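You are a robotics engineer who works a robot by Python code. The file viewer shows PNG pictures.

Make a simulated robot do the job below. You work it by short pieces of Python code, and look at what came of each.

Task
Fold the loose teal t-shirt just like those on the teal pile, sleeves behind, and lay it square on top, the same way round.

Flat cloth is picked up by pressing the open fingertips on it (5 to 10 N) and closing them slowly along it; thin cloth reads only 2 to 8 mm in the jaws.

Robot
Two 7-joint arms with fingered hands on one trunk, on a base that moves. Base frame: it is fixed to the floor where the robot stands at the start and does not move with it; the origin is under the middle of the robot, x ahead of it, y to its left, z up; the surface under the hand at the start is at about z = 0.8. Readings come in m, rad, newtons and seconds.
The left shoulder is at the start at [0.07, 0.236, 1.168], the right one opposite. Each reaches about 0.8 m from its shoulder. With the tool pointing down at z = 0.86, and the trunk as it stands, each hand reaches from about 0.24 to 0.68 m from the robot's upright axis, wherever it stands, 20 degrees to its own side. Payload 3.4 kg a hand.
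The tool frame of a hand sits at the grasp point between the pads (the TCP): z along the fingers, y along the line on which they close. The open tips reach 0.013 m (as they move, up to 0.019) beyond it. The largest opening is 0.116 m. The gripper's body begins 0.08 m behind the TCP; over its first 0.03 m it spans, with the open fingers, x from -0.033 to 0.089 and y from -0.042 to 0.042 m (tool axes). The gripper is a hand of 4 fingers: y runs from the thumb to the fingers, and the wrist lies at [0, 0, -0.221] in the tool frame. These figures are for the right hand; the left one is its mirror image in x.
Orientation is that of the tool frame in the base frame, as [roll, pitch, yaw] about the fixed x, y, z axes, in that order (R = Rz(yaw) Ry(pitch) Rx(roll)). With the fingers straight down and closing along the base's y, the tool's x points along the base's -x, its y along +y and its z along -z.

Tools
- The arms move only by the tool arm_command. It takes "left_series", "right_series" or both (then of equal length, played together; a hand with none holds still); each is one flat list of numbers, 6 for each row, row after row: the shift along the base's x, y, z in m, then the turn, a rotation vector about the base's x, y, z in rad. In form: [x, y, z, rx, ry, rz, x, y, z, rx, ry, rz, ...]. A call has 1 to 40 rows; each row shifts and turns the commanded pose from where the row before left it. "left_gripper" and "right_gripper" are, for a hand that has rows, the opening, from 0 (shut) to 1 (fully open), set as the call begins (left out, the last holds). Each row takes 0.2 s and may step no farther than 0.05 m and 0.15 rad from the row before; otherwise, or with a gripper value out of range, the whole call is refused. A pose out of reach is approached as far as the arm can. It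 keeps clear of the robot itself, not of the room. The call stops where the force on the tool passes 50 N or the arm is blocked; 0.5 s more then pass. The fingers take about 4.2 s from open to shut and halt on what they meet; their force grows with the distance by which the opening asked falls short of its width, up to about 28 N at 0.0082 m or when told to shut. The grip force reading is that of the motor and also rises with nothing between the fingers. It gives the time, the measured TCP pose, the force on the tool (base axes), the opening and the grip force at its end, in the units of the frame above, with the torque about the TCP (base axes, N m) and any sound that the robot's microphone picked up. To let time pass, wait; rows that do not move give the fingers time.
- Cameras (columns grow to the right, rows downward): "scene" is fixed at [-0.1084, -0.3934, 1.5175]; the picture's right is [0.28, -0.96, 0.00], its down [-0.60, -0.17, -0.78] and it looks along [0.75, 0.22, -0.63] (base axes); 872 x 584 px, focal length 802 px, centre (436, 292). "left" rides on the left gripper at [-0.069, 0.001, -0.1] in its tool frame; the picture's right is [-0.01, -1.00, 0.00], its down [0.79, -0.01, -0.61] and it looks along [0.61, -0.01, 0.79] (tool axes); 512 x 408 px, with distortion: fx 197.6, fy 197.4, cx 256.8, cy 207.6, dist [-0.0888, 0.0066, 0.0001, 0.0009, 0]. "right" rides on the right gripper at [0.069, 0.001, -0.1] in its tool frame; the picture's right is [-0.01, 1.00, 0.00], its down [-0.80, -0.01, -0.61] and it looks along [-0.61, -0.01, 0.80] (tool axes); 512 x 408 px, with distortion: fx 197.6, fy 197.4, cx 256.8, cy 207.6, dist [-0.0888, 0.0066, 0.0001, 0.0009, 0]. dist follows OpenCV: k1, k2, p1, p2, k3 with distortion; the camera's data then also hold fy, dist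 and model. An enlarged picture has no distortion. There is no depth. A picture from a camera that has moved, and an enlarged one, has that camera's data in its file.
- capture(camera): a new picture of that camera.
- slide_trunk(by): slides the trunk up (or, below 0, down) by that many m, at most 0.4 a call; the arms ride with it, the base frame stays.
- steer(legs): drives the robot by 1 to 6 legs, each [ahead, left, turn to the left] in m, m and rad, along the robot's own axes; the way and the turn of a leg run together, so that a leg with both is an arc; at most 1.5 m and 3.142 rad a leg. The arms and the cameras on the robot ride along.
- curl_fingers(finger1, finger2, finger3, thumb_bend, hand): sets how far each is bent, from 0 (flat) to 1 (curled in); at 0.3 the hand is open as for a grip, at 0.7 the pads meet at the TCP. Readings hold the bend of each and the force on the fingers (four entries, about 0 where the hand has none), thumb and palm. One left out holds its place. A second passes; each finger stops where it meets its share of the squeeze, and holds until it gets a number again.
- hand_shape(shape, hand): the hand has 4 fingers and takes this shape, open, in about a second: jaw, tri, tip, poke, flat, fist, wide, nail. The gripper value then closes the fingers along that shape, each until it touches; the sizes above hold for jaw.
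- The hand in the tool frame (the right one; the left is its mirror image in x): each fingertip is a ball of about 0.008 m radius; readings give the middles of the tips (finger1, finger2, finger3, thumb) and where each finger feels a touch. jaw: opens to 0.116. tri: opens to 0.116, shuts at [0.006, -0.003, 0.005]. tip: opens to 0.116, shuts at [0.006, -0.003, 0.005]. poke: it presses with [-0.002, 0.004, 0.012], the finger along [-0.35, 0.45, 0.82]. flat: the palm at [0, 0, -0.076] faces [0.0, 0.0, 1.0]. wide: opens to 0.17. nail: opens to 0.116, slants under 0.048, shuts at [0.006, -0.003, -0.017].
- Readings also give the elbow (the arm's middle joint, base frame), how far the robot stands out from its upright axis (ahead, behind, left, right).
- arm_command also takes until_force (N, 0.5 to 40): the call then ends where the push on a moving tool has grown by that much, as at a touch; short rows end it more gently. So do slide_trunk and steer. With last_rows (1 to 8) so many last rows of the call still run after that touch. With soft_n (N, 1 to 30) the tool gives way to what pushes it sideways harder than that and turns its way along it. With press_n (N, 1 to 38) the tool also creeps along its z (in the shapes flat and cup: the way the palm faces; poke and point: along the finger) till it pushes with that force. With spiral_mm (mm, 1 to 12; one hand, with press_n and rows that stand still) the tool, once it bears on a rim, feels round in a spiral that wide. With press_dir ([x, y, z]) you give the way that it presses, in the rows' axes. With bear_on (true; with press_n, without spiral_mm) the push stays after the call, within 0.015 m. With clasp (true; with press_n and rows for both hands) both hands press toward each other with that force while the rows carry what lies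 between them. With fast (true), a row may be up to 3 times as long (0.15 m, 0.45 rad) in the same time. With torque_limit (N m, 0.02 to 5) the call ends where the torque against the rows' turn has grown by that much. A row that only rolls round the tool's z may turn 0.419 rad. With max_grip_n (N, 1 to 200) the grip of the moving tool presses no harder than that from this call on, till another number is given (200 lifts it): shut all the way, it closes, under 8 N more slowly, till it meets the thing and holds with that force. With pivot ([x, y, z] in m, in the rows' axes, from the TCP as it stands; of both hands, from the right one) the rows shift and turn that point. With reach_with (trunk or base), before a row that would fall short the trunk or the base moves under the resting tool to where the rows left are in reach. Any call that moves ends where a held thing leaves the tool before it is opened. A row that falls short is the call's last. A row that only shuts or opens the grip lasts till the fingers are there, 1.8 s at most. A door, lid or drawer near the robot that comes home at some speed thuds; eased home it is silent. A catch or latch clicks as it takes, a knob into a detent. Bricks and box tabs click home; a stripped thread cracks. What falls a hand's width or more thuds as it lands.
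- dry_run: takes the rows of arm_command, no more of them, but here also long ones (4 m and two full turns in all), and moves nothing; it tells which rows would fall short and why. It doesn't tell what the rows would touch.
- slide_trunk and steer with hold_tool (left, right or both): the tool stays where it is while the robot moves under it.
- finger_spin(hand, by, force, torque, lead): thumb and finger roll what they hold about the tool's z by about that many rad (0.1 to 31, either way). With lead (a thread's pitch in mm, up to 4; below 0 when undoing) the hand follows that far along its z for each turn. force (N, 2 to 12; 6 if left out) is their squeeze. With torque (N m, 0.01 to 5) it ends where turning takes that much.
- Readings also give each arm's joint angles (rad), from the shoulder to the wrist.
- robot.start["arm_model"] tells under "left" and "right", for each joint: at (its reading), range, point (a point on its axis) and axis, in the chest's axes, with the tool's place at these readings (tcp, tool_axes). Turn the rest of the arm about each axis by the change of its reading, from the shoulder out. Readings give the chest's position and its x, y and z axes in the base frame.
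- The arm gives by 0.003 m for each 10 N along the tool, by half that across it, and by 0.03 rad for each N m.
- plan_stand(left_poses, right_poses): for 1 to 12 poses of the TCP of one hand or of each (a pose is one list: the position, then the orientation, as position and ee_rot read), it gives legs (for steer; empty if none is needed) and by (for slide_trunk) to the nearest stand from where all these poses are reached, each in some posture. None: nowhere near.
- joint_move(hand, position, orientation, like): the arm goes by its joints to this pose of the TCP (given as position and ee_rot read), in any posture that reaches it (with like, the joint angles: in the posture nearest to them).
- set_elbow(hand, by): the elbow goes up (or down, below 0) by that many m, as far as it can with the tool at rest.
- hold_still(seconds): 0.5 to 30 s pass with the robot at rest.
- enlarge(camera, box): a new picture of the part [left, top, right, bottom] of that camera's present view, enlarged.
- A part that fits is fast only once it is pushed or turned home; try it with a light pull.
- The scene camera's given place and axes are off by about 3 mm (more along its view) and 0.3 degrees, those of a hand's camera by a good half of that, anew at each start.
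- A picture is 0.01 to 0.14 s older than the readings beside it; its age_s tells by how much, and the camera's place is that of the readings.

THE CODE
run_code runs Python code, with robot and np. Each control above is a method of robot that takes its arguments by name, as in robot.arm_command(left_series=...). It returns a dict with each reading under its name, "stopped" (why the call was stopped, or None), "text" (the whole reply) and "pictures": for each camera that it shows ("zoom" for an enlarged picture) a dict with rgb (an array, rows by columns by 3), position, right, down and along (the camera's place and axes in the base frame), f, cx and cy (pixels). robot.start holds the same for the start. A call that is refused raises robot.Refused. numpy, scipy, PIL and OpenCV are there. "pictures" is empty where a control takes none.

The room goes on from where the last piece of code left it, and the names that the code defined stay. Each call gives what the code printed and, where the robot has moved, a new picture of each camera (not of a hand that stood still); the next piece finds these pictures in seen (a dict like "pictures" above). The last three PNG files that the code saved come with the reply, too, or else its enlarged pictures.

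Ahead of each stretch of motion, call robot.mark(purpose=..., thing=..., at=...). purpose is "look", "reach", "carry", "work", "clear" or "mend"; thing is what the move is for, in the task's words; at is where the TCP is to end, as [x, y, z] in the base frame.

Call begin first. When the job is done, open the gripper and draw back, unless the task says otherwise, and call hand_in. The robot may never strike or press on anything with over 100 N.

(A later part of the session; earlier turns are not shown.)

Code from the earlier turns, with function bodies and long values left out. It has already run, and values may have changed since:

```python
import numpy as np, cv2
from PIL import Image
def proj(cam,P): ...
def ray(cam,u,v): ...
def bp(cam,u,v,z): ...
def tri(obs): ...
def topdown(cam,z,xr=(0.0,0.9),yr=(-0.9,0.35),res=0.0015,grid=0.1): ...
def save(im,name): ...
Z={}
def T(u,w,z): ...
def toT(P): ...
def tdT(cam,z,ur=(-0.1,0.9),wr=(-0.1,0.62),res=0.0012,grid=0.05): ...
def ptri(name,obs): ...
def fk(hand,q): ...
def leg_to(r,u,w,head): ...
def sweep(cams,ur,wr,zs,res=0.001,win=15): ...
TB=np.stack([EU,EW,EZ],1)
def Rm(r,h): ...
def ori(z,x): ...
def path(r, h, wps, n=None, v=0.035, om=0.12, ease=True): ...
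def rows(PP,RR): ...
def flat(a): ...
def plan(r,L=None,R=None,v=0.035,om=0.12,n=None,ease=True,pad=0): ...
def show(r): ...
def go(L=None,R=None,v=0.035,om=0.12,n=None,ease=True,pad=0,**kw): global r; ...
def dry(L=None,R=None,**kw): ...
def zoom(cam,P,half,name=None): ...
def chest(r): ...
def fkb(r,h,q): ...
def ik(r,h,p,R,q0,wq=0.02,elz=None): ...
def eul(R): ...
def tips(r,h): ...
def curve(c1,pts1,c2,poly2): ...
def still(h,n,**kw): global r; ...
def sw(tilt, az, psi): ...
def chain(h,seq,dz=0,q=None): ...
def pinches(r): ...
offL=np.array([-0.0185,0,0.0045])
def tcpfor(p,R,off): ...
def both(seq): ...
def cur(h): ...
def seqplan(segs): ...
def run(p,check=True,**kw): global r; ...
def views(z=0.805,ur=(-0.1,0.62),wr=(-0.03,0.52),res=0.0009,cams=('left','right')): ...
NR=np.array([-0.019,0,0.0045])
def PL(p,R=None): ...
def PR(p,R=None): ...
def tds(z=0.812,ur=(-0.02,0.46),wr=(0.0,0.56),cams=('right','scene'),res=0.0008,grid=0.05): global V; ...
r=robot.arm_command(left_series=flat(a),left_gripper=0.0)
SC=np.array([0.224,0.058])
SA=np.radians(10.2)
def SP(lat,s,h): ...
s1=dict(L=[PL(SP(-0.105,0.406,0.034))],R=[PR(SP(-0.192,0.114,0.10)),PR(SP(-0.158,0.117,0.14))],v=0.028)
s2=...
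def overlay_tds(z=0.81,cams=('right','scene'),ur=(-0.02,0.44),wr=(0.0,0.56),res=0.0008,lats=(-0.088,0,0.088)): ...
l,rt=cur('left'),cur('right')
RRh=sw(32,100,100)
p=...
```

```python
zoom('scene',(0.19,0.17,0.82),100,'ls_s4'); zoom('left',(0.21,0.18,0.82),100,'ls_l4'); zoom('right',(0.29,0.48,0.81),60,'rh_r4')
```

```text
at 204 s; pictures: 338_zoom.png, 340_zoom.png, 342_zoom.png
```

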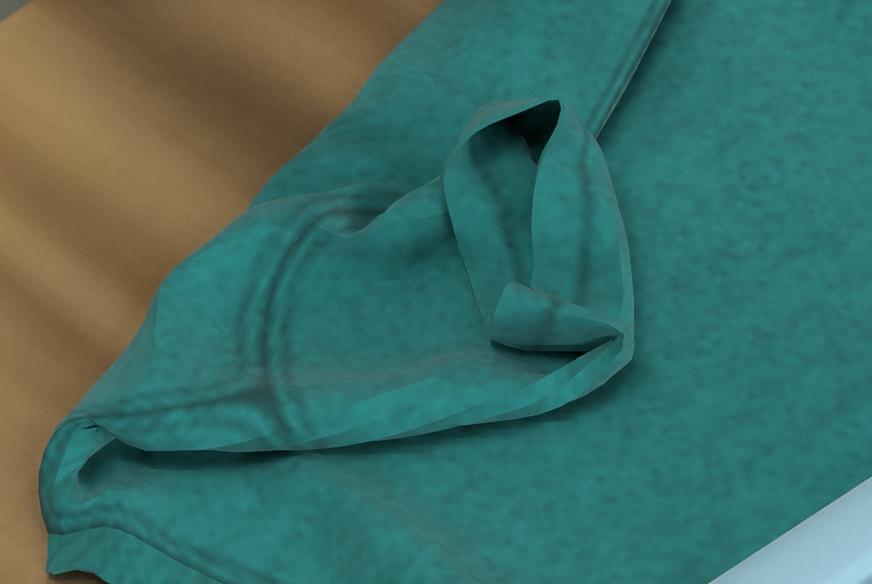

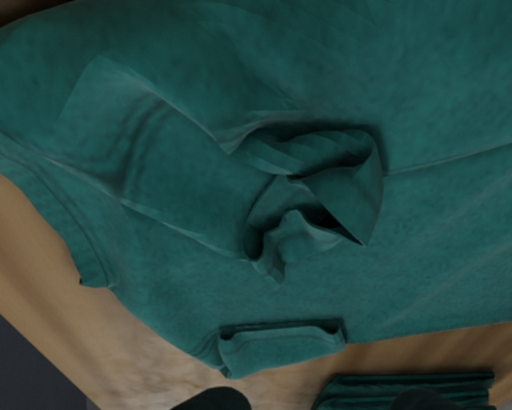

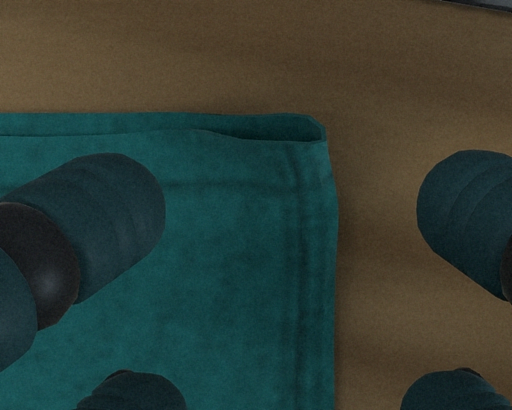

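```python
def toS(p):
    p=np.asarray(p); d=p[:2]-SC; return np.round([d@[np.cos(SA),np.sin(SA)],d@[-np.sin(SA),np.cos(SA)],p[2]-0.804],4)
for n,a,b in [('low corner',(558,101),(363,245)),('top corner',(512,284),(295,211)),('tip',(630,335),(280,282)),('edge',(445,178),(300,178)),('edge2',(490,103),(375,148)),('armpit',(598,138),(384,175)),('hump',(245,207),(100,57))]:
    print(toS(toT(ptri(n,[(Z['ls_s4'],*a),(Z['ls_l4'],*b)]))))
for uv in [(220,330),(342,320),(228,378),(345,345)]: print('right cuff',toT(bp(Z['ls_l4'],*uv,0.814)),toS(toT(bp(Z['ls_l4'],*uv,0.814))))
for uv in [(325,125),(338,210),(333,350),(200,113)]: print('hem',toT(bp(Z['rh_r4'],*uv,0.808)),toS(toT(bp(Z['rh_r4'],*uv,0.808))))
```

```text
low corner base [ 0.5177 -0.1374  0.8472] table [0.185  0.2228 0.8472] [array([-3.7,  4.5]), array([2.9, 1.9])]
[-0.0092  0.1691  0.0432]
top corner base [ 0.4834 -0.1376  0.8147] table [0.1989 0.1914 0.8147] [array([ 5.6, -4.9]), array([-3.4, -2.1])]
[-0.0011  0.1357  0.0107]
tip base [ 0.4629 -0.1754  0.825 ] table [0.2418 0.1879 0.825 ] [array([-4.5,  4.4]), array([2.5, 1.4])]
[0.0405 0.1247 0.021 ]
edge base [ 0.4973 -0.1107  0.8297] table [0.1687 0.1934 0.8297] [array([-6.2,  5.5]), array([4.7, 3.1])]
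[-0.0304  0.1431  0.0257]
edge2 base [ 0.5301 -0.1116  0.827 ] table [0.1563 0.2238 0.827 ] [array([-5. ,  5.4]), array([4.2, 3.1])]
[-0.0373  0.1752  0.023 ]
armpit base [ 0.534  -0.14    0.8151] table [0.1808 0.2388 0.8151] [array([-10. ,  11.5]), array([7.5, 5.4])]
[-0.0105  0.1856  0.0111]
hump base [ 0.4604 -0.0561  0.8342] table [0.1335 0.1377 0.8342] [array([-50.2,  19.8]), array([48.4, 32.8])]
[-0.075   0.0945  0.0302]
right cuff [0.3096 0.1451 0.814 ] [0.0997 0.0706 0.01  ]
right cuff [0.2998 0.2377 0.814 ] [0.1064 0.1634 0.01  ]
right cuff [0.3922 0.1445 0.814 ] [0.1809 0.0553 0.01  ]
right cuff [0.3375 0.2478 0.814 ] [0.1453 0.1667 0.01  ]
hem [0.3029 0.5046 0.808 ] [0.1567 0.4256 0.004 ]
hem [0.3098 0.4842 0.808 ] [0.1599 0.4043 0.004 ]
hem [0.3146 0.4485 0.808 ] [0.1583 0.3683 0.004 ]
hem [0.2711 0.5024 0.808 ] [0.1251 0.429  0.004 ]
at 204 s; pictures: none, as the robot has not moved
```

```python
RLs=sw(25,10,10)
def PL1(p,R=None): R=RLs if R is None else R; return (tcpfor(p,R,offL),R)
robot.mark(purpose='work',thing='curled left cuff: stroke it flat',at=flat(T(*PL1(SP(0.04,0.148,0.018))[0])))
hr=SP(0.152,0.405,0.005)
p=seqplan([dict(L=[PL1(SP(-0.055,0.15,0.075)),PL1(SP(-0.035,0.15,0.04)),PL1(SP(-0.005,0.15,0.021)),PL1(SP(0.04,0.147,0.017)),PL1(SP(0.06,0.14,0.035)),PL1(SP(0.105,0.122,0.06))],
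                R=[(tcpfor(hr+[0,-0.005,0.04],RRh,NR),RRh)],v=0.018)])
run(p)
zoom('scene',(0.2,0.17,0.82),130,'ls_s5'); overlay_tds(cams=('left','scene'),res=0.0008,lats=(-0.088,-0.004,0.082))
```

```text
rows 20
t 209.0 stopped None
left [0.3209 0.199  0.8755] x [0.89 0.16 0.42] z [ 0.42  0.07 -0.91] F [-1.0, -1.0, 0.1] w 0.0378 gf 0.0 ff [0.1, 0.0, 0.0, 0.0, 0.1, 0.1] 
   q [1.534, 0.291, -1.564, 1.693, -1.609, 1.131, 1.574] elbow [-0.0662  0.0998  1.079 ]
right [0.2988 0.492  0.8624] x [-0.15  0.84  0.53] z [-0.09  0.52 -0.85] F [-9.7, -4.4, 4.4] w 0.0353 gf 0.0 ff [0.0, 0.0, 0.1, 0.0, 0.1, 0.0] 
   q [1.504, 0.122, -1.567, 0.707, -1.868, 1.011, -1.077] elbow [0.4624 0.1047 1.07  ]
["left joints allow a turn about the tool's z of: [4.538, -1.396]", "right joints allow a turn about the tool's z of: [4.189, -1.92]"]
at 209 s; pictures: scene, right, left, a.png
```

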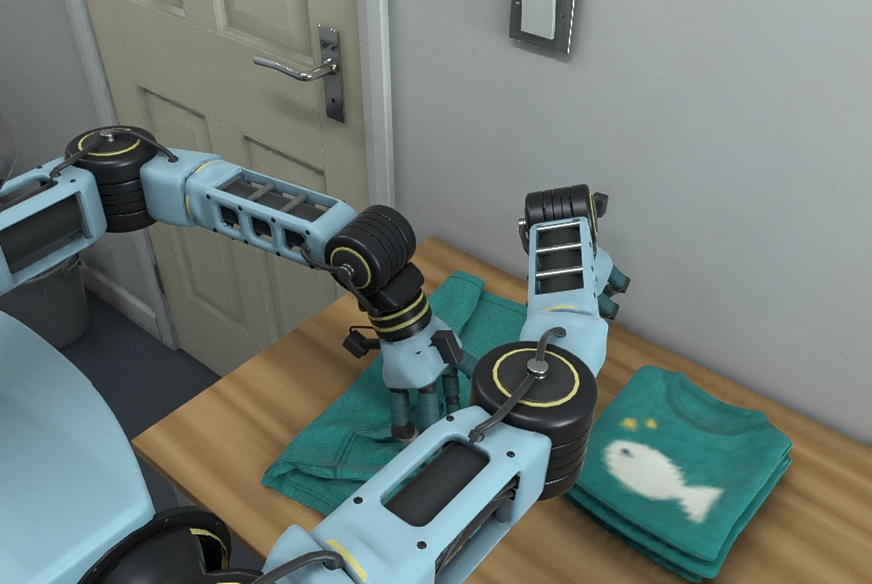

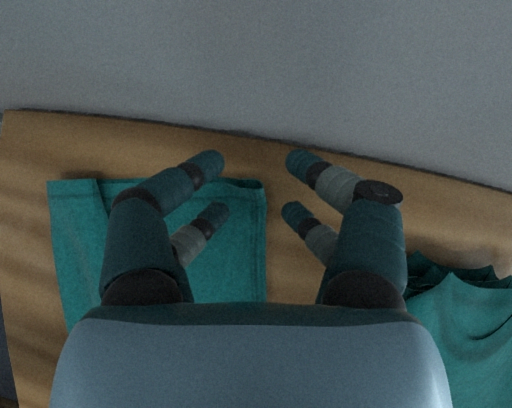

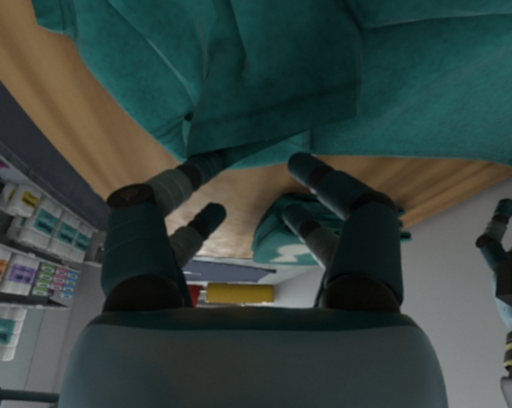

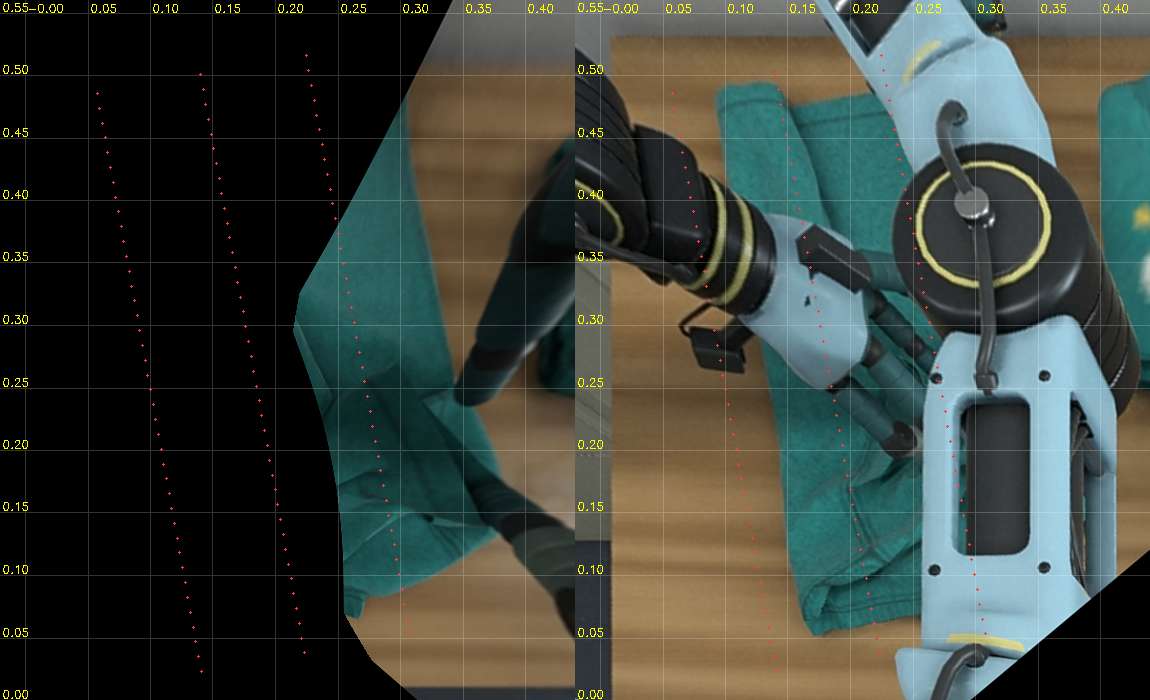

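```python
print(tips(r,'left'))
zoom('left',(0.3,0.18,0.83),110,'x_l'); zoom('scene',(0.25,0.15,0.83),90,'x_s'); 
c=robot.capture(camera='right')['pictures']['right']; save(tdT(c,0.81,(0.0,0.44),(0.25,0.56),0.0007),'a.png')
```

```text
[[0.3104 0.1692 0.8631]
 [0.3441 0.1756 0.8794]
 [0.3354 0.2299 0.8789]
 [0.3012 0.223  0.8628]]
at 209 s; pictures: a.png
```

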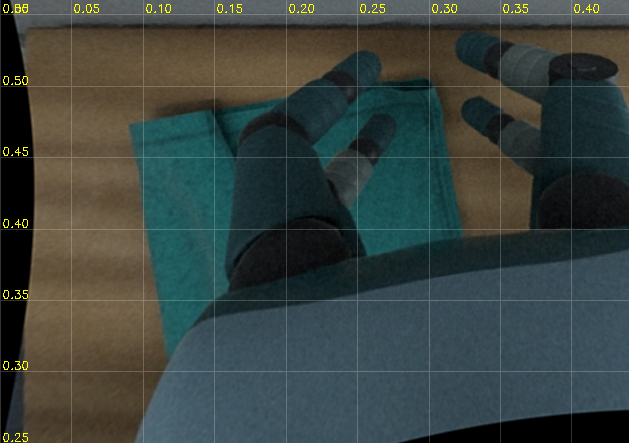

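```python
save(Z['x_l']['rgb'],'a.png'); save(Z['x_s']['rgb'],'b.png')
```

```text
at 209 s; pictures: a.png, b.png
```

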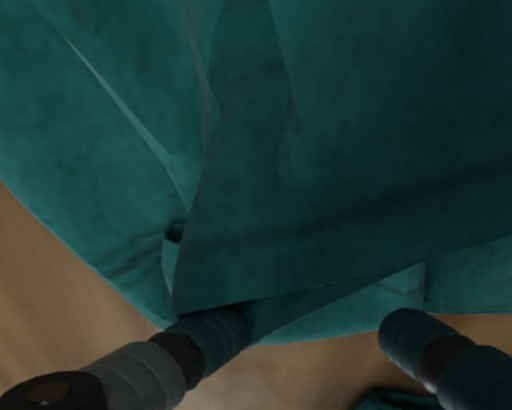

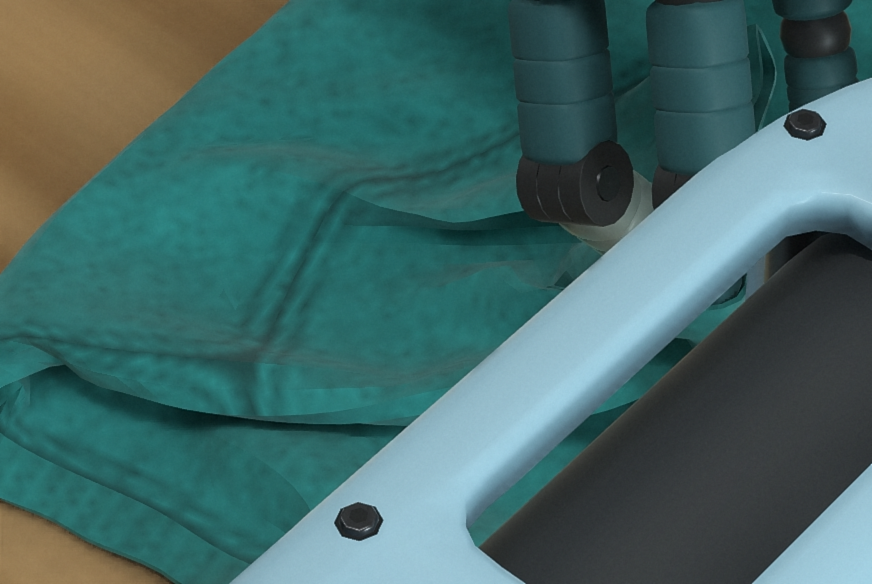

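```python
print('edge1'); curve(Z['x_s'],[(400,423),(440,424),(600,413),(635,400)],Z['x_l'],[(60,30),(110,90),(165,165),(190,215),(186,250)])
print('edge2'); curve(Z['x_s'],[(400,210),(450,222),(515,210),(565,222)],Z['x_l'],[(225,10),(222,100),(205,160),(188,240),(173,315)])
ptri('lowcorner',[(Z['x_s'],757,25),(seen['left'],360,115)])
ptri('lowcorner',[(Z['x_s'],775,70),(seen['left'],360,115)])
print(proj(Z['x_s'],T(0.3104,0.1692,0.8631)),proj(Z['x_l'],T(0.3104,0.1692,0.8631)))
```

```text
edge1
(400, 423) [0.264  0.1274 0.8185] [array([16.8, -1.2]), array([-17.9, -18.2])]
(440, 424) [0.268  0.1307 0.8177] [array([ 0.1, -0. ]), array([0.1, 0.1])]
(600, 413) [0.2963 0.1526 0.8233] [array([-0.,  0.]), array([0.1, 0.1])]
(635, 400) [0.3036 0.1562 0.8302] [array([0., 0.]), array([0., 0.])]
edge2
(400, 210) [0.2414 0.1619 0.8458] [array([ 43.5, -11. ]), array([-54.8, -69.5])]
(450, 222) [0.2463 0.1654 0.8403] [array([21.1, -5.2]), array([-23.4, -30.3])]
(515, 210) [0.2566 0.1693 0.8467] [array([ 0.2, -0. ]), array([-0.1, -0. ])]
(565, 222) [0.277  0.1641 0.8624] [array([0.1, 0. ]), array([0., 0.])]
lowcorner base [ 0.5001 -0.2204  0.8564] table [0.268  0.2401 0.8564] [array([-2.2,  3.8]), array([1.8, 1.2])]
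lowcorner base [ 0.5011 -0.2264  0.8461] table [0.2731 0.2433 0.8461] [array([ 5.3, -8.5]), array([-3.7, -2.4])]
[695.99724011 282.20180696] [220.40748656 333.35582415]
at 209 s; pictures: none, as the robot has not moved
```

```python
l=cur('left'); RV=sw(3,100,-80)
robot.mark(purpose='mend',thing='left fold rolled inward: unhook the cuff and reach for the flap',at=flat(T(*SP(-0.026,0.2,0.014))))
p=seqplan([dict(L=[(l+[0.004,-0.006,0.035],None),(l+[-0.01,-0.005,0.065],sw(22,10,0)),(SP(0.02,0.18,0.13),sw(10,40,-50)),(SP(-0.026,0.2,0.09),RV)],v=0.028)])
run(p,left_gripper=0.26)
zoom('scene',(0.22,0.17,0.82),130,'ls_s5'); overlay_tds(cams=('left','scene'),res=0.0008,lats=(-0.091,-0.005,0.081))
```

```text
rows 19
t 213.4 stopped None
left [0.1623 0.2499 0.894 ] x [ 0.17 -0.98 -0.05] z [-0.01  0.05 -1.  ] F [0.3, 0.4, 0.8] w 0.0298 gf 0.0 ff [0.0, 0.1, 0.0, 0.0, 0.1, 0.1] 
   q [1.653, 0.436, -1.585, 1.604, -1.548, 1.573, -0.229] elbow [-0.1043  0.0896  1.109 ]
right [0.2987 0.4918 0.8625] x [-0.15  0.84  0.53] z [-0.09  0.52 -0.85] F [-9.7, -4.1, 4.5] w 0.0353 gf 0.1 ff [0.0, 0.0, 0.0, 0.1, 0.1, 0.1] 
   q [1.504, 0.124, -1.567, 0.709, -1.868, 1.012, -1.077] elbow [0.4624 0.1047 1.07  ]
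["left joints allow a turn about the tool's z of: [2.618, -3.142]"]
at 213 s; pictures: scene, left, a.png
```

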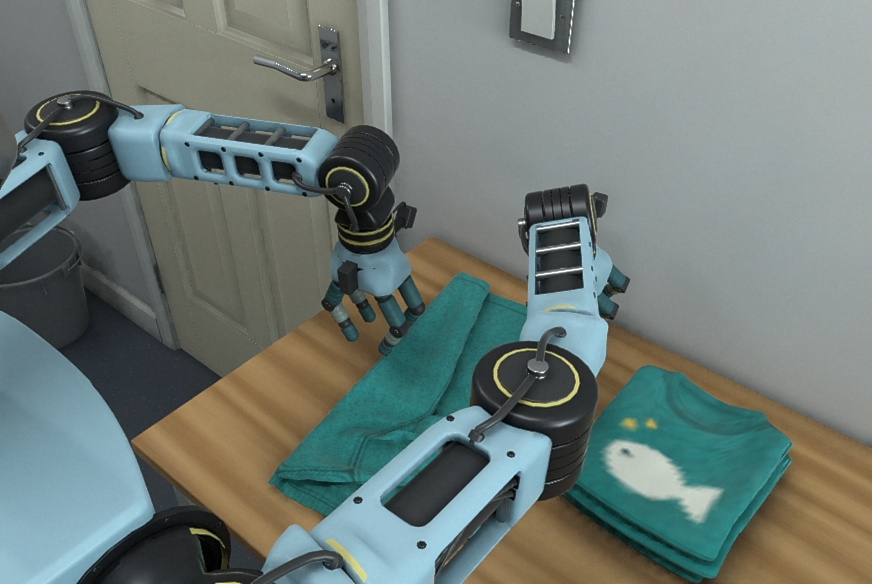

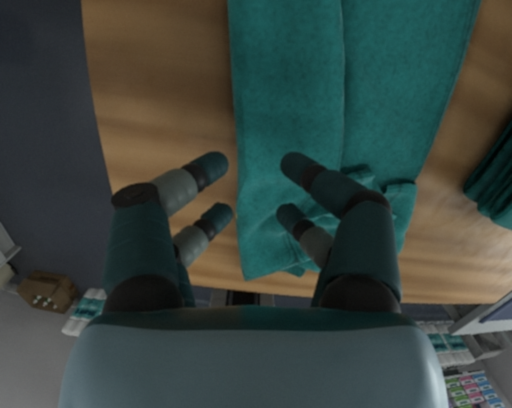

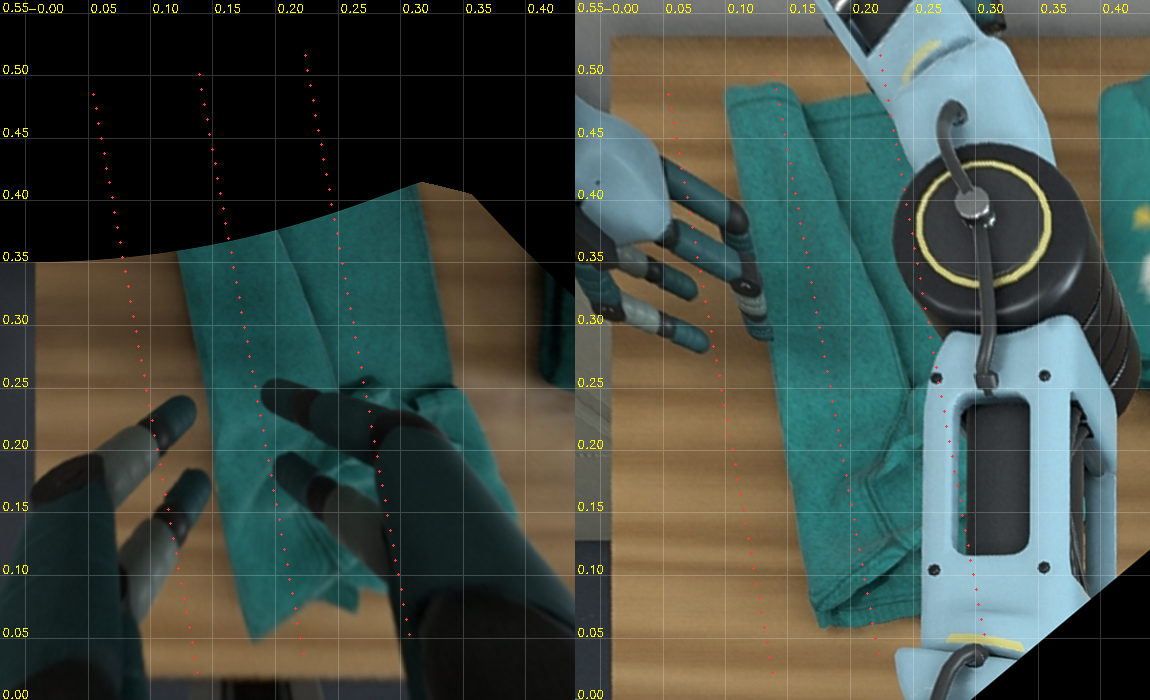

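```python
RV=sw(0,100,-80)
def PC(p,R): return (tcpfor(p,R,np.array([0,0,0.0045])),R)
robot.mark(purpose='mend',thing='left flap: pinch it where the fold should be',at=flat(T(*PC(SP(0.0,0.21,0.0075),RV)[0])))
run(plan(r,[PC(SP(-0.002,0.21,0.035),RV),PC(SP(0.0,0.21,0.0075),RV)],None,v=0.018,pad=1)); print(tips(r,'left'))
bl=TB@np.array([np.cos(SA),np.sin(SA),0])
a=np.zeros((7,6)); a[:5,:3]=-0.003*bl
r=robot.arm_command(left_series=flat(a),left_gripper=0.0); show(r); print(tips(r,'left'))
zoom('left',SP(-0.015,0.21,0.01),100); zoom('scene',SP(-0.015,0.21,0.01),90)
```

```text
rows 8
t 215.3 stopped None
left [0.1865 0.2651 0.818 ] x [ 0.17 -0.98  0.  ] z [-0. -0. -1.] F [0.3, 0.7, 6.4] w 0.0298 gf 0.0 ff [0.1, 0.0, 0.0, 0.1, 0.0, 0.0] 
   q [1.522, 0.3, -1.651, 1.395, -1.604, 1.471, -0.297] elbow [-0.0684  0.0999  1.073 ]
right [0.2989 0.4915 0.8629] x [-0.15  0.84  0.53] z [-0.09  0.52 -0.85] F [-9.5, -3.8, 4.2] w 0.0353 gf 0.0 ff [0.0, 0.0, 0.1, 0.1, 0.0, 0.0] 
   q [1.504, 0.124, -1.567, 0.709, -1.868, 1.011, -1.077] elbow [0.4624 0.1047 1.07  ]
["left joints allow a turn about the tool's z of: [2.618, -3.316]"]
[[0.1599 0.2801 0.8134]
 [0.167  0.2417 0.813 ]
 [0.213  0.2499 0.8131]
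 [0.2051 0.2868 0.8141]]
t 217.4 stopped None
left [0.1728 0.2622 0.8187] x [ 0.17 -0.98  0.  ] z [-0. -0. -1.] F [-0.6, -0.6, 9.1] w 0.0 gf 28.2 ff [0.0, 0.0, 0.0, 0.0, 0.0, 0.0] 
   q [1.524, 0.353, -1.651, 1.447, -1.607, 1.47, -0.298] elbow [-0.0821  0.0961  1.073 ]
right [0.2989 0.4915 0.863 ] x [-0.15  0.84  0.53] z [-0.09  0.52 -0.85] F [-9.4, -3.9, 4.6] w 0.0353 gf 0.2 ff [0.0, 0.0, 0.0, 0.0, 0.0, 0.0] 
   q [1.504, 0.12, -1.567, 0.702, -1.866, 1.012, -1.08] elbow [0.4615 0.1043 1.07  ]
["left joints allow a turn about the tool's z of: [2.618, -3.316]"]
[[0.1622 0.2789 0.8137]
 [0.1685 0.2427 0.8138]
 [0.1855 0.2448 0.8138]
 [0.1782 0.2817 0.8135]]
at 217 s; pictures: scene, left, 366_zoom.png, 368_zoom.png
```

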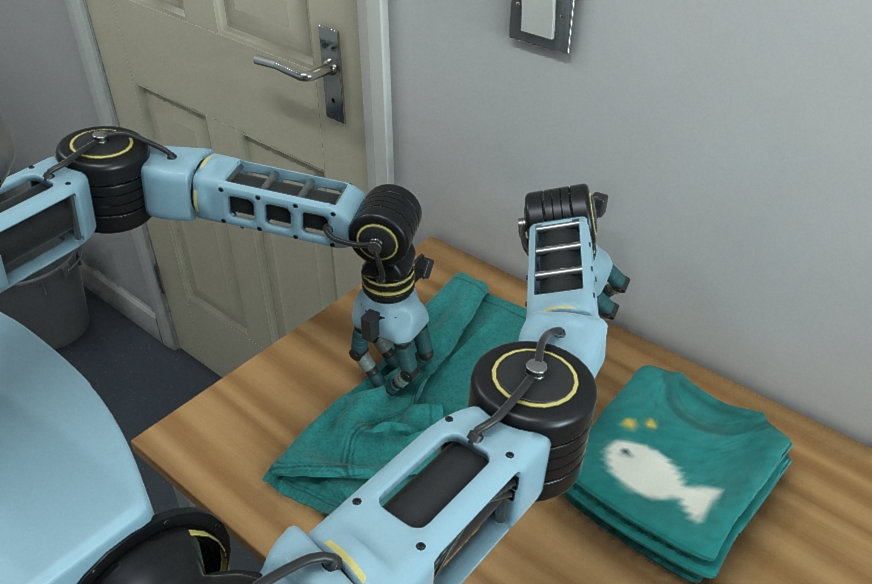

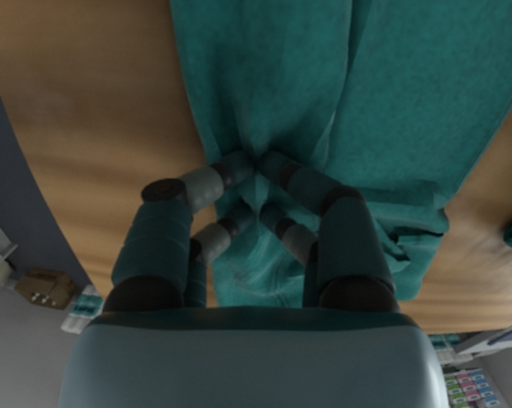

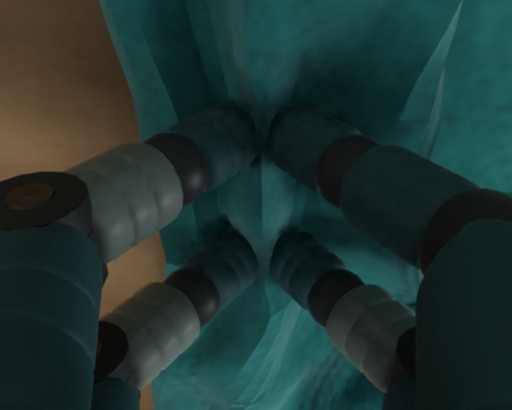

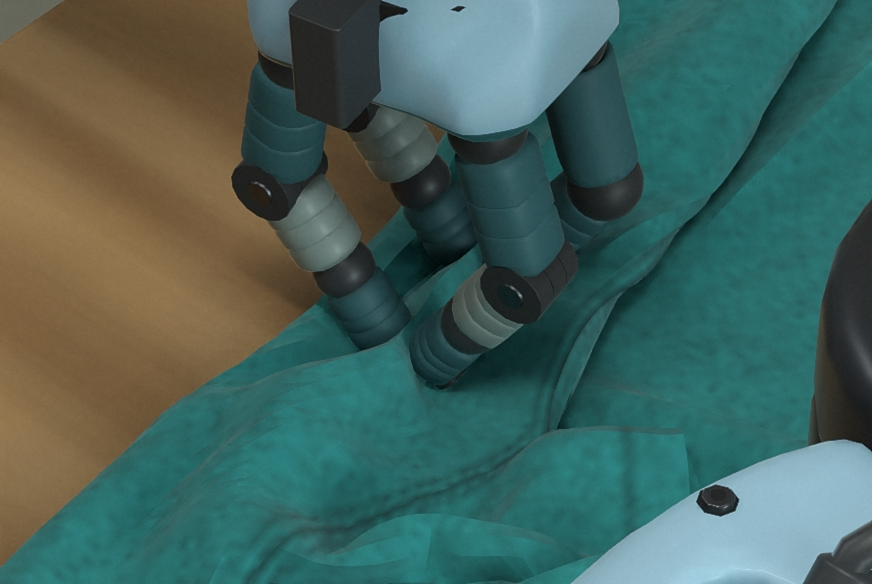

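```python
robot.mark(purpose='mend',thing='left fold: draw it back out to its line',at=flat(T(*PC(SP(-0.072,0.21,0.017),RV)[0])))
run(plan(r,[PC(SP(-0.022,0.21,0.021),sw(3,10,-80)),PC(SP(-0.05,0.21,0.023),sw(12,10,-80)),PC(SP(-0.07,0.21,0.018),sw(20,10,-80))],None,v=0.014))
overlay_tds(cams=('left','scene'),res=0.0008,lats=(-0.091,-0.005,0.081))
```

```text
rows 7
t 219.5 stopped None
left [0.1154 0.2521 0.8239] x [ 0.18 -0.98 -0.  ] z [ 0.33  0.06 -0.94] F [0.6, -0.5, 2.4] w 0.0 gf 28.0 ff [0.0, 0.0, 0.0, 0.1, 0.0, 0.0] 
   q [1.41, 0.799, -1.538, 1.765, -1.553, 1.192, -0.461] elbow [-0.1911  0.0384  1.055 ]
right [0.2984 0.4919 0.8628] x [-0.15  0.84  0.53] z [-0.09  0.52 -0.85] F [-10.3, -3.6, 3.8] w 0.0353 gf 0.0 ff [0.1, 0.0, 0.1, 0.1, 0.0, 0.0] 
   q [1.504, 0.122, -1.567, 0.705, -1.866, 1.012, -1.079] elbow [0.4615 0.1043 1.07  ]
["left joints allow a turn about the tool's z of: [2.443, -3.491]"]
at 220 s; pictures: scene, left, a.png
```

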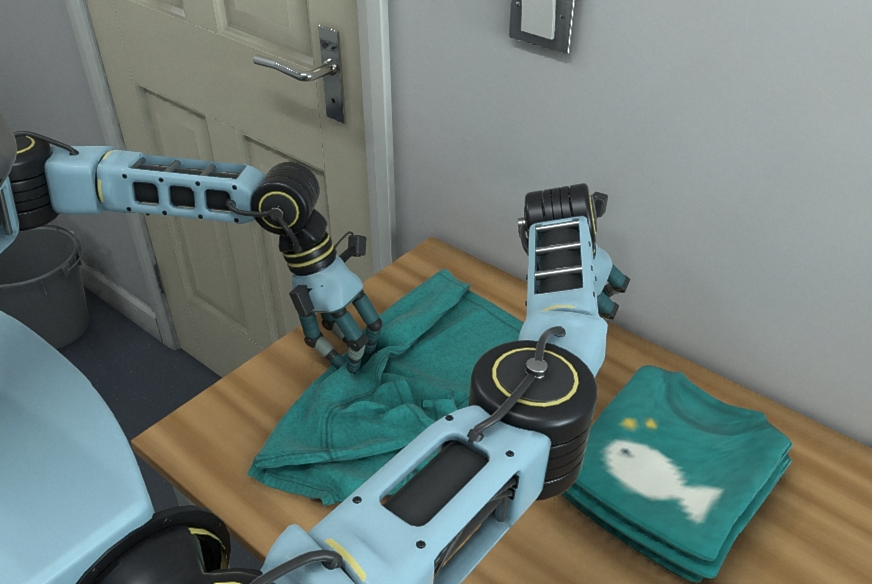

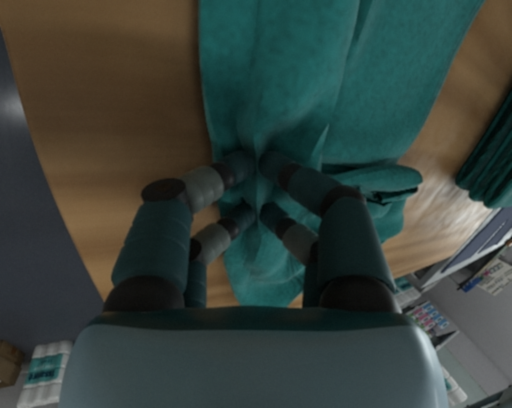

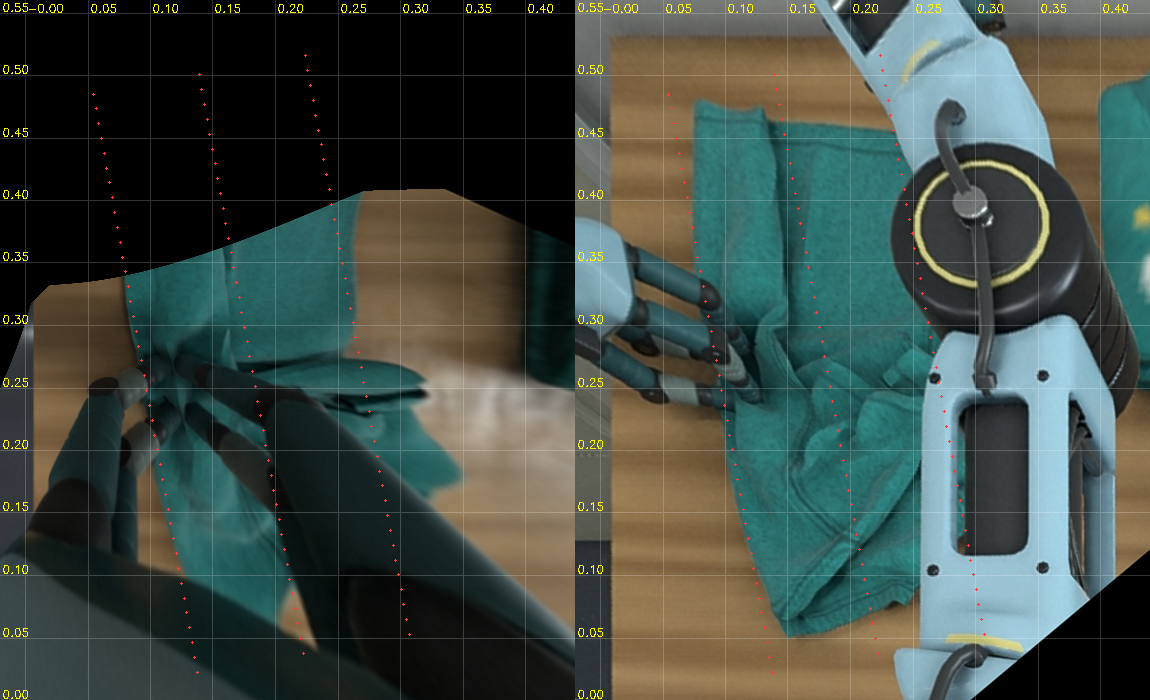

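```python
l,rt=cur('left'),cur('right')
robot.mark(purpose='mend',thing='wrinkled t-shirt: let go and reach for both sleeves to spread it again',at=[*flat(T(0.36,0.17,0.93))])
p=seqplan([dict(L=[(l+[0,0,0.004],None)],n=4,ease=False),
           dict(L=[(l+[-0.012,0,0.05],None),((0.13,0.19,0.97),sw(25,10,-130)),((0.15,0.15,0.98),sw(35,0,-180))],
                R=[((0.33,0.42,0.93),None),((0.40,0.26,0.97),sw(30,140,140)),((0.41,0.15,0.97),sw(35,180,180))],v=0.035)])
run(p,left_gripper=0.3)
V={c:robot.capture(camera=c)['pictures'][c] for c in ('left','right','scene')}
save(np.hstack([tdT(V[c],0.815,(0.02,0.44),(0.0,0.52),0.0009) for c in V]),'a.png')
zoom('scene',(0.25,0.17,0.82),150,'m_s')
```

```text
rows 24
t 225.7 stopped None
left [0.1502 0.1498 0.9793] x [-0.82  0.   -0.57] z [ 0.57  0.   -0.82] F [3.5, 1.7, 1.5] w 0.0338 gf 0.0 ff [0.0, 0.0, 0.1, 0.0, 0.0, 0.0] 
   q [1.478, 1.004, -1.222, 2.143, -1.216, 1.271, -2.004] elbow [-0.231   0.0001  1.083 ]
right [0.4102 0.1503 0.9701] x [-0.82  0.    0.58] z [-0.58 -0.   -0.82] F [-6.4, -3.4, 2.6] w 0.0353 gf 0.2 ff [0.1, 0.0, 0.0, 0.0, 0.1, 0.1] 
   q [1.55, 1.377, -1.339, 2.117, -1.012, 1.328, -2.405] elbow [ 0.72   -0.0891  1.094 ]
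["left joints allow a turn about the tool's z of: [1.047, -5.061]", "right joints allow a turn about the tool's z of: [5.411, -0.524]"]
at 226 s; pictures: scene, right, left, a.png
```

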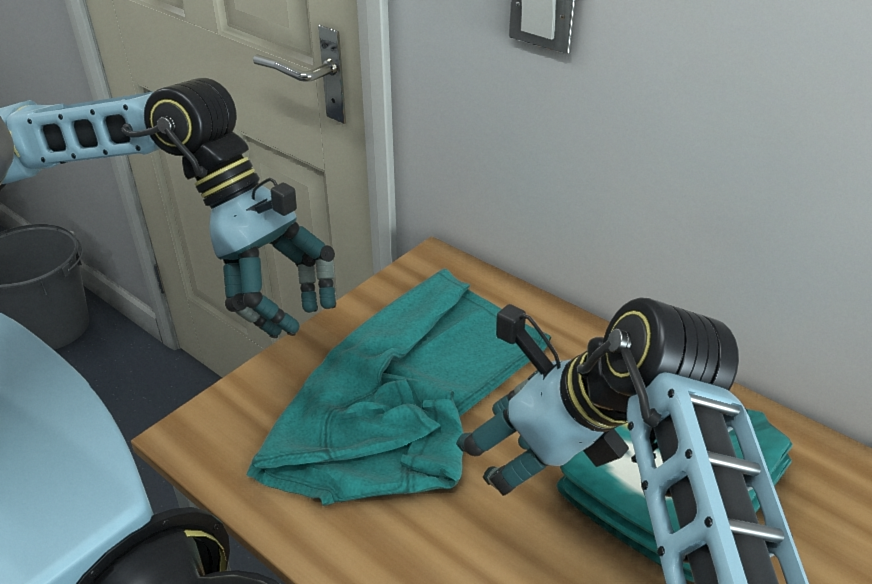

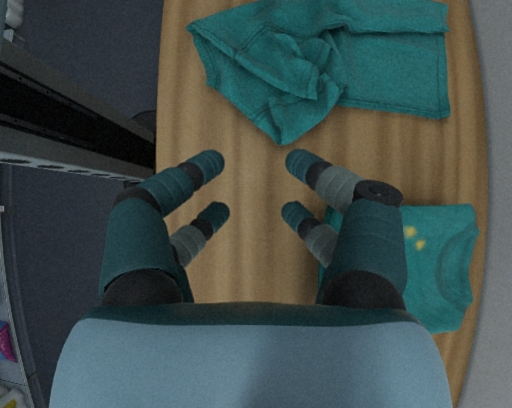

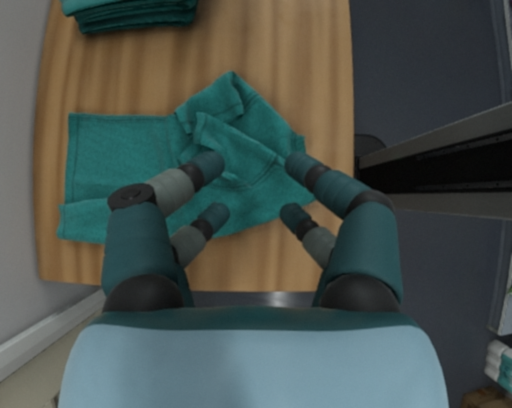

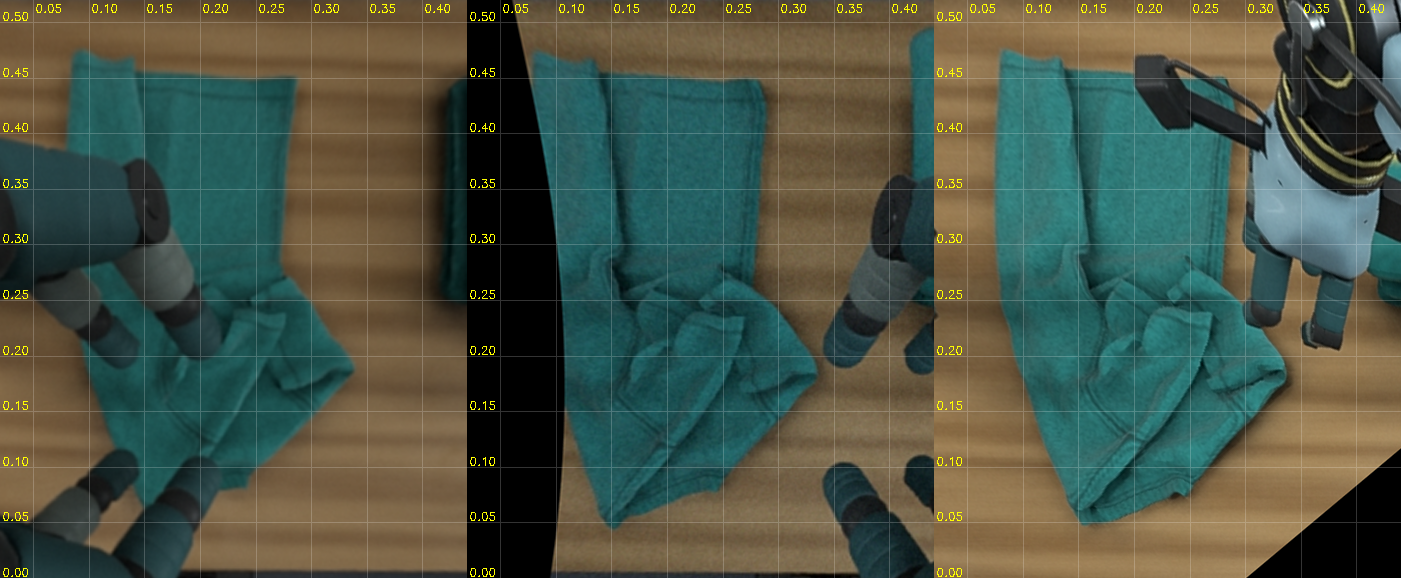

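```python
save(Z['m_s']['rgb'],'a.png')
zoom('right',(0.26,0.18,0.82),95,'m_r'); zoom('left',(0.26,0.18,0.82),85,'m_l')
Image.fromarray(np.hstack([Z['m_r']['rgb'],Z['m_l']['rgb']])).save('b.png')
```

```text
at 226 s; pictures: a.png, b.png
```

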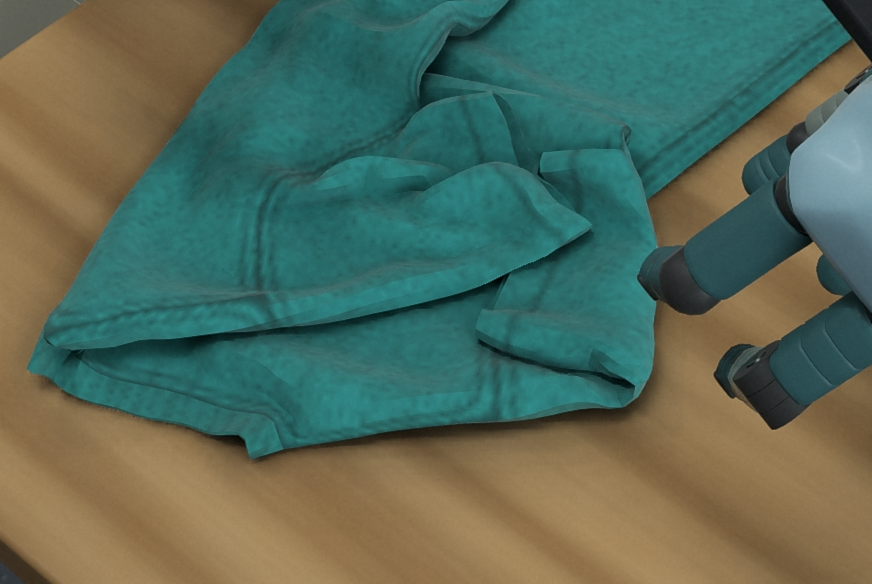

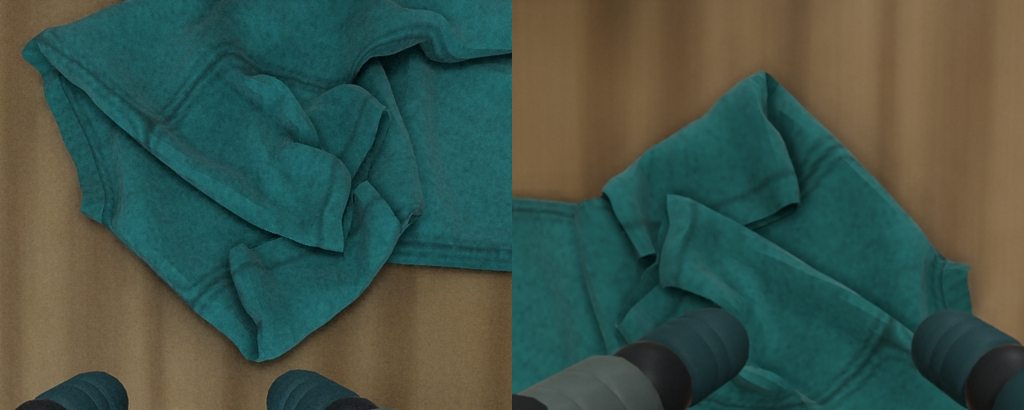

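```python
for uv in [(449,117),(446,3),(380,111)]: print(toT(bp(V['right'],*uv,0.806)))
for uv in [(68,112),(130,115)]: print(toT(bp(V['left'],*uv,0.806)))
RRh=sw(29,92,90); hr=np.array([0.274,0.428,0.8092])
robot.mark(purpose='mend',thing='right hem corner: lift the shirt to spread it again',at=flat(T(*tcpfor(hr,RRh,NR))))
p=seqplan([dict(R=[((0.34,0.32,0.94),sw(30,135,135)),(tcpfor(hr+[0,-0.008,0.04],RRh,NR),RRh)],
                L=[((0.06,0.17,1.02),sw(50,20,-160)),((0.0,0.19,1.06),sw(62,30,-150))],v=0.035)])
run(p,right_gripper=0.3,left_gripper=0.4)
z=zoom('right',(0.275,0.43,0.806),80,'rh5')
save(tdT(z,0.806,(0.21,0.33),(0.37,0.49),0.0003,0.01),'a.png')
```

```text
[0.2808 0.4564 0.806 ]
[0.0672 0.4821 0.806 ]
[0.2791 0.3355 0.806 ]
[0.2921 0.461  0.806 ]
[0.2791 0.3466 0.806 ]
rows 17
t 230.6 stopped None
left [0.     0.1905 1.0608] x [-0.41 -0.23 -0.88] z [ 0.77  0.44 -0.47] F [1.6, 0.9, 0.4] w 0.0456 gf 0.2 ff [0.0, 0.1, 0.1, 0.0, 0.1, 0.1] 
   q [1.361, 1.719, -1.1, 2.208, -0.749, 0.859, -2.297] elbow [-0.2899 -0.1818  1.103 ]
right [0.2746 0.4344 0.8624] x [0.   0.87 0.49] z [-0.02  0.49 -0.87] F [-9.3, -3.4, 4.4] w 0.0353 gf 0.1 ff [0.1, 0.1, 0.0, 0.1, 0.0, 0.0] 
   q [1.566, 0.22, -1.667, 1.073, -1.929, 1.147, -0.616] elbow [0.4883 0.103  1.083 ]
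["left joints allow a turn about the tool's z of: [0.698, -6.283]", "right joints allow a turn about the tool's z of: [4.014, -2.269]"]
at 231 s; pictures: scene, right, left, a.png
```

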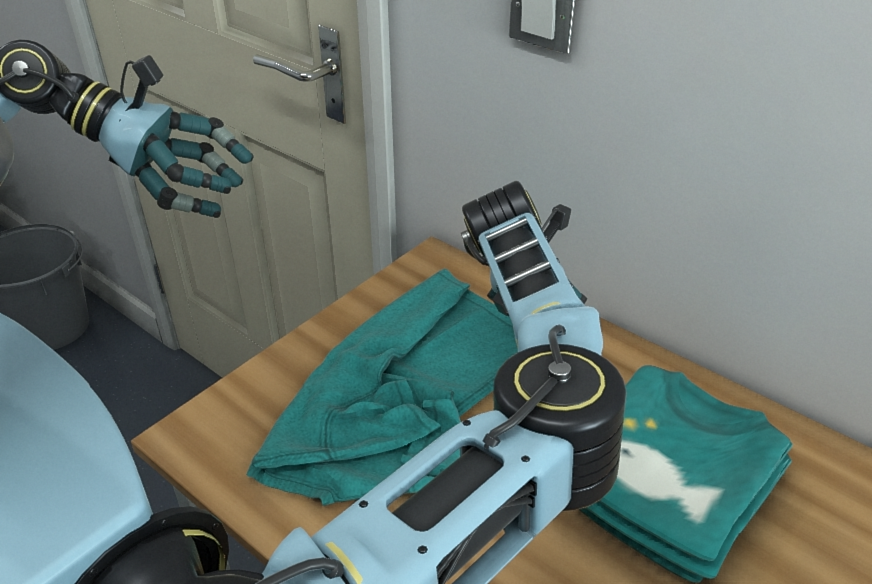

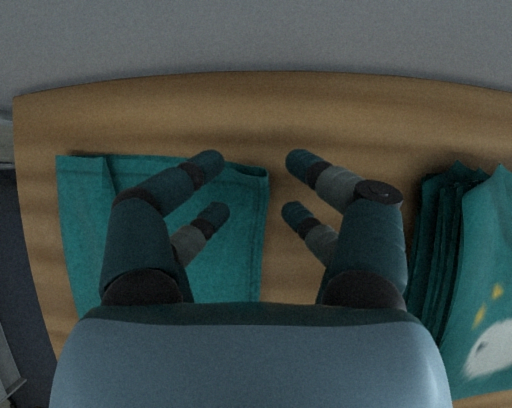

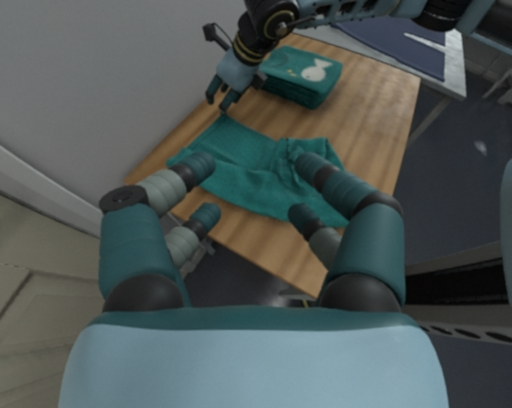

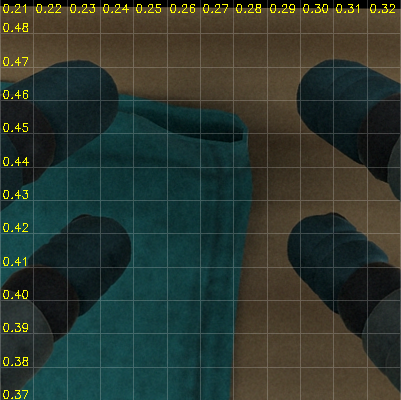

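```python
show(r)
V={c:robot.capture(camera=c)['pictures'][c] for c in ('scene','right','left')}
save(V['scene']['rgb'],'b.png')
save(np.hstack([V['right']['rgb'],V['left']['rgb']]),'c.png')
save(tdT(V['scene'],0.81,(-0.05,0.65),(-0.03,0.56),0.0008),'a.png')
```

```text
t 230.6 stopped None
left [0.     0.1905 1.0608] x [-0.41 -0.23 -0.88] z [ 0.77  0.44 -0.47] F [1.6, 0.9, 0.4] w 0.0456 gf 0.2 ff [0.0, 0.1, 0.1, 0.0, 0.1, 0.1] 
   q [1.361, 1.719, -1.1, 2.208, -0.749, 0.859, -2.297] elbow [-0.2899 -0.1818  1.103 ]
right [0.2746 0.4344 0.8624] x [0.   0.87 0.49] z [-0.02  0.49 -0.87] F [-9.3, -3.4, 4.4] w 0.0353 gf 0.1 ff [0.1, 0.1, 0.0, 0.1, 0.0, 0.0] 
   q [1.566, 0.22, -1.667, 1.073, -1.929, 1.147, -0.616] elbow [0.4883 0.103  1.083 ]
["left joints allow a turn about the tool's z of: [0.698, -6.283]", "right joints allow a turn about the tool's z of: [4.014, -2.269]"]
at 231 s; pictures: b.png, c.png, a.png
```

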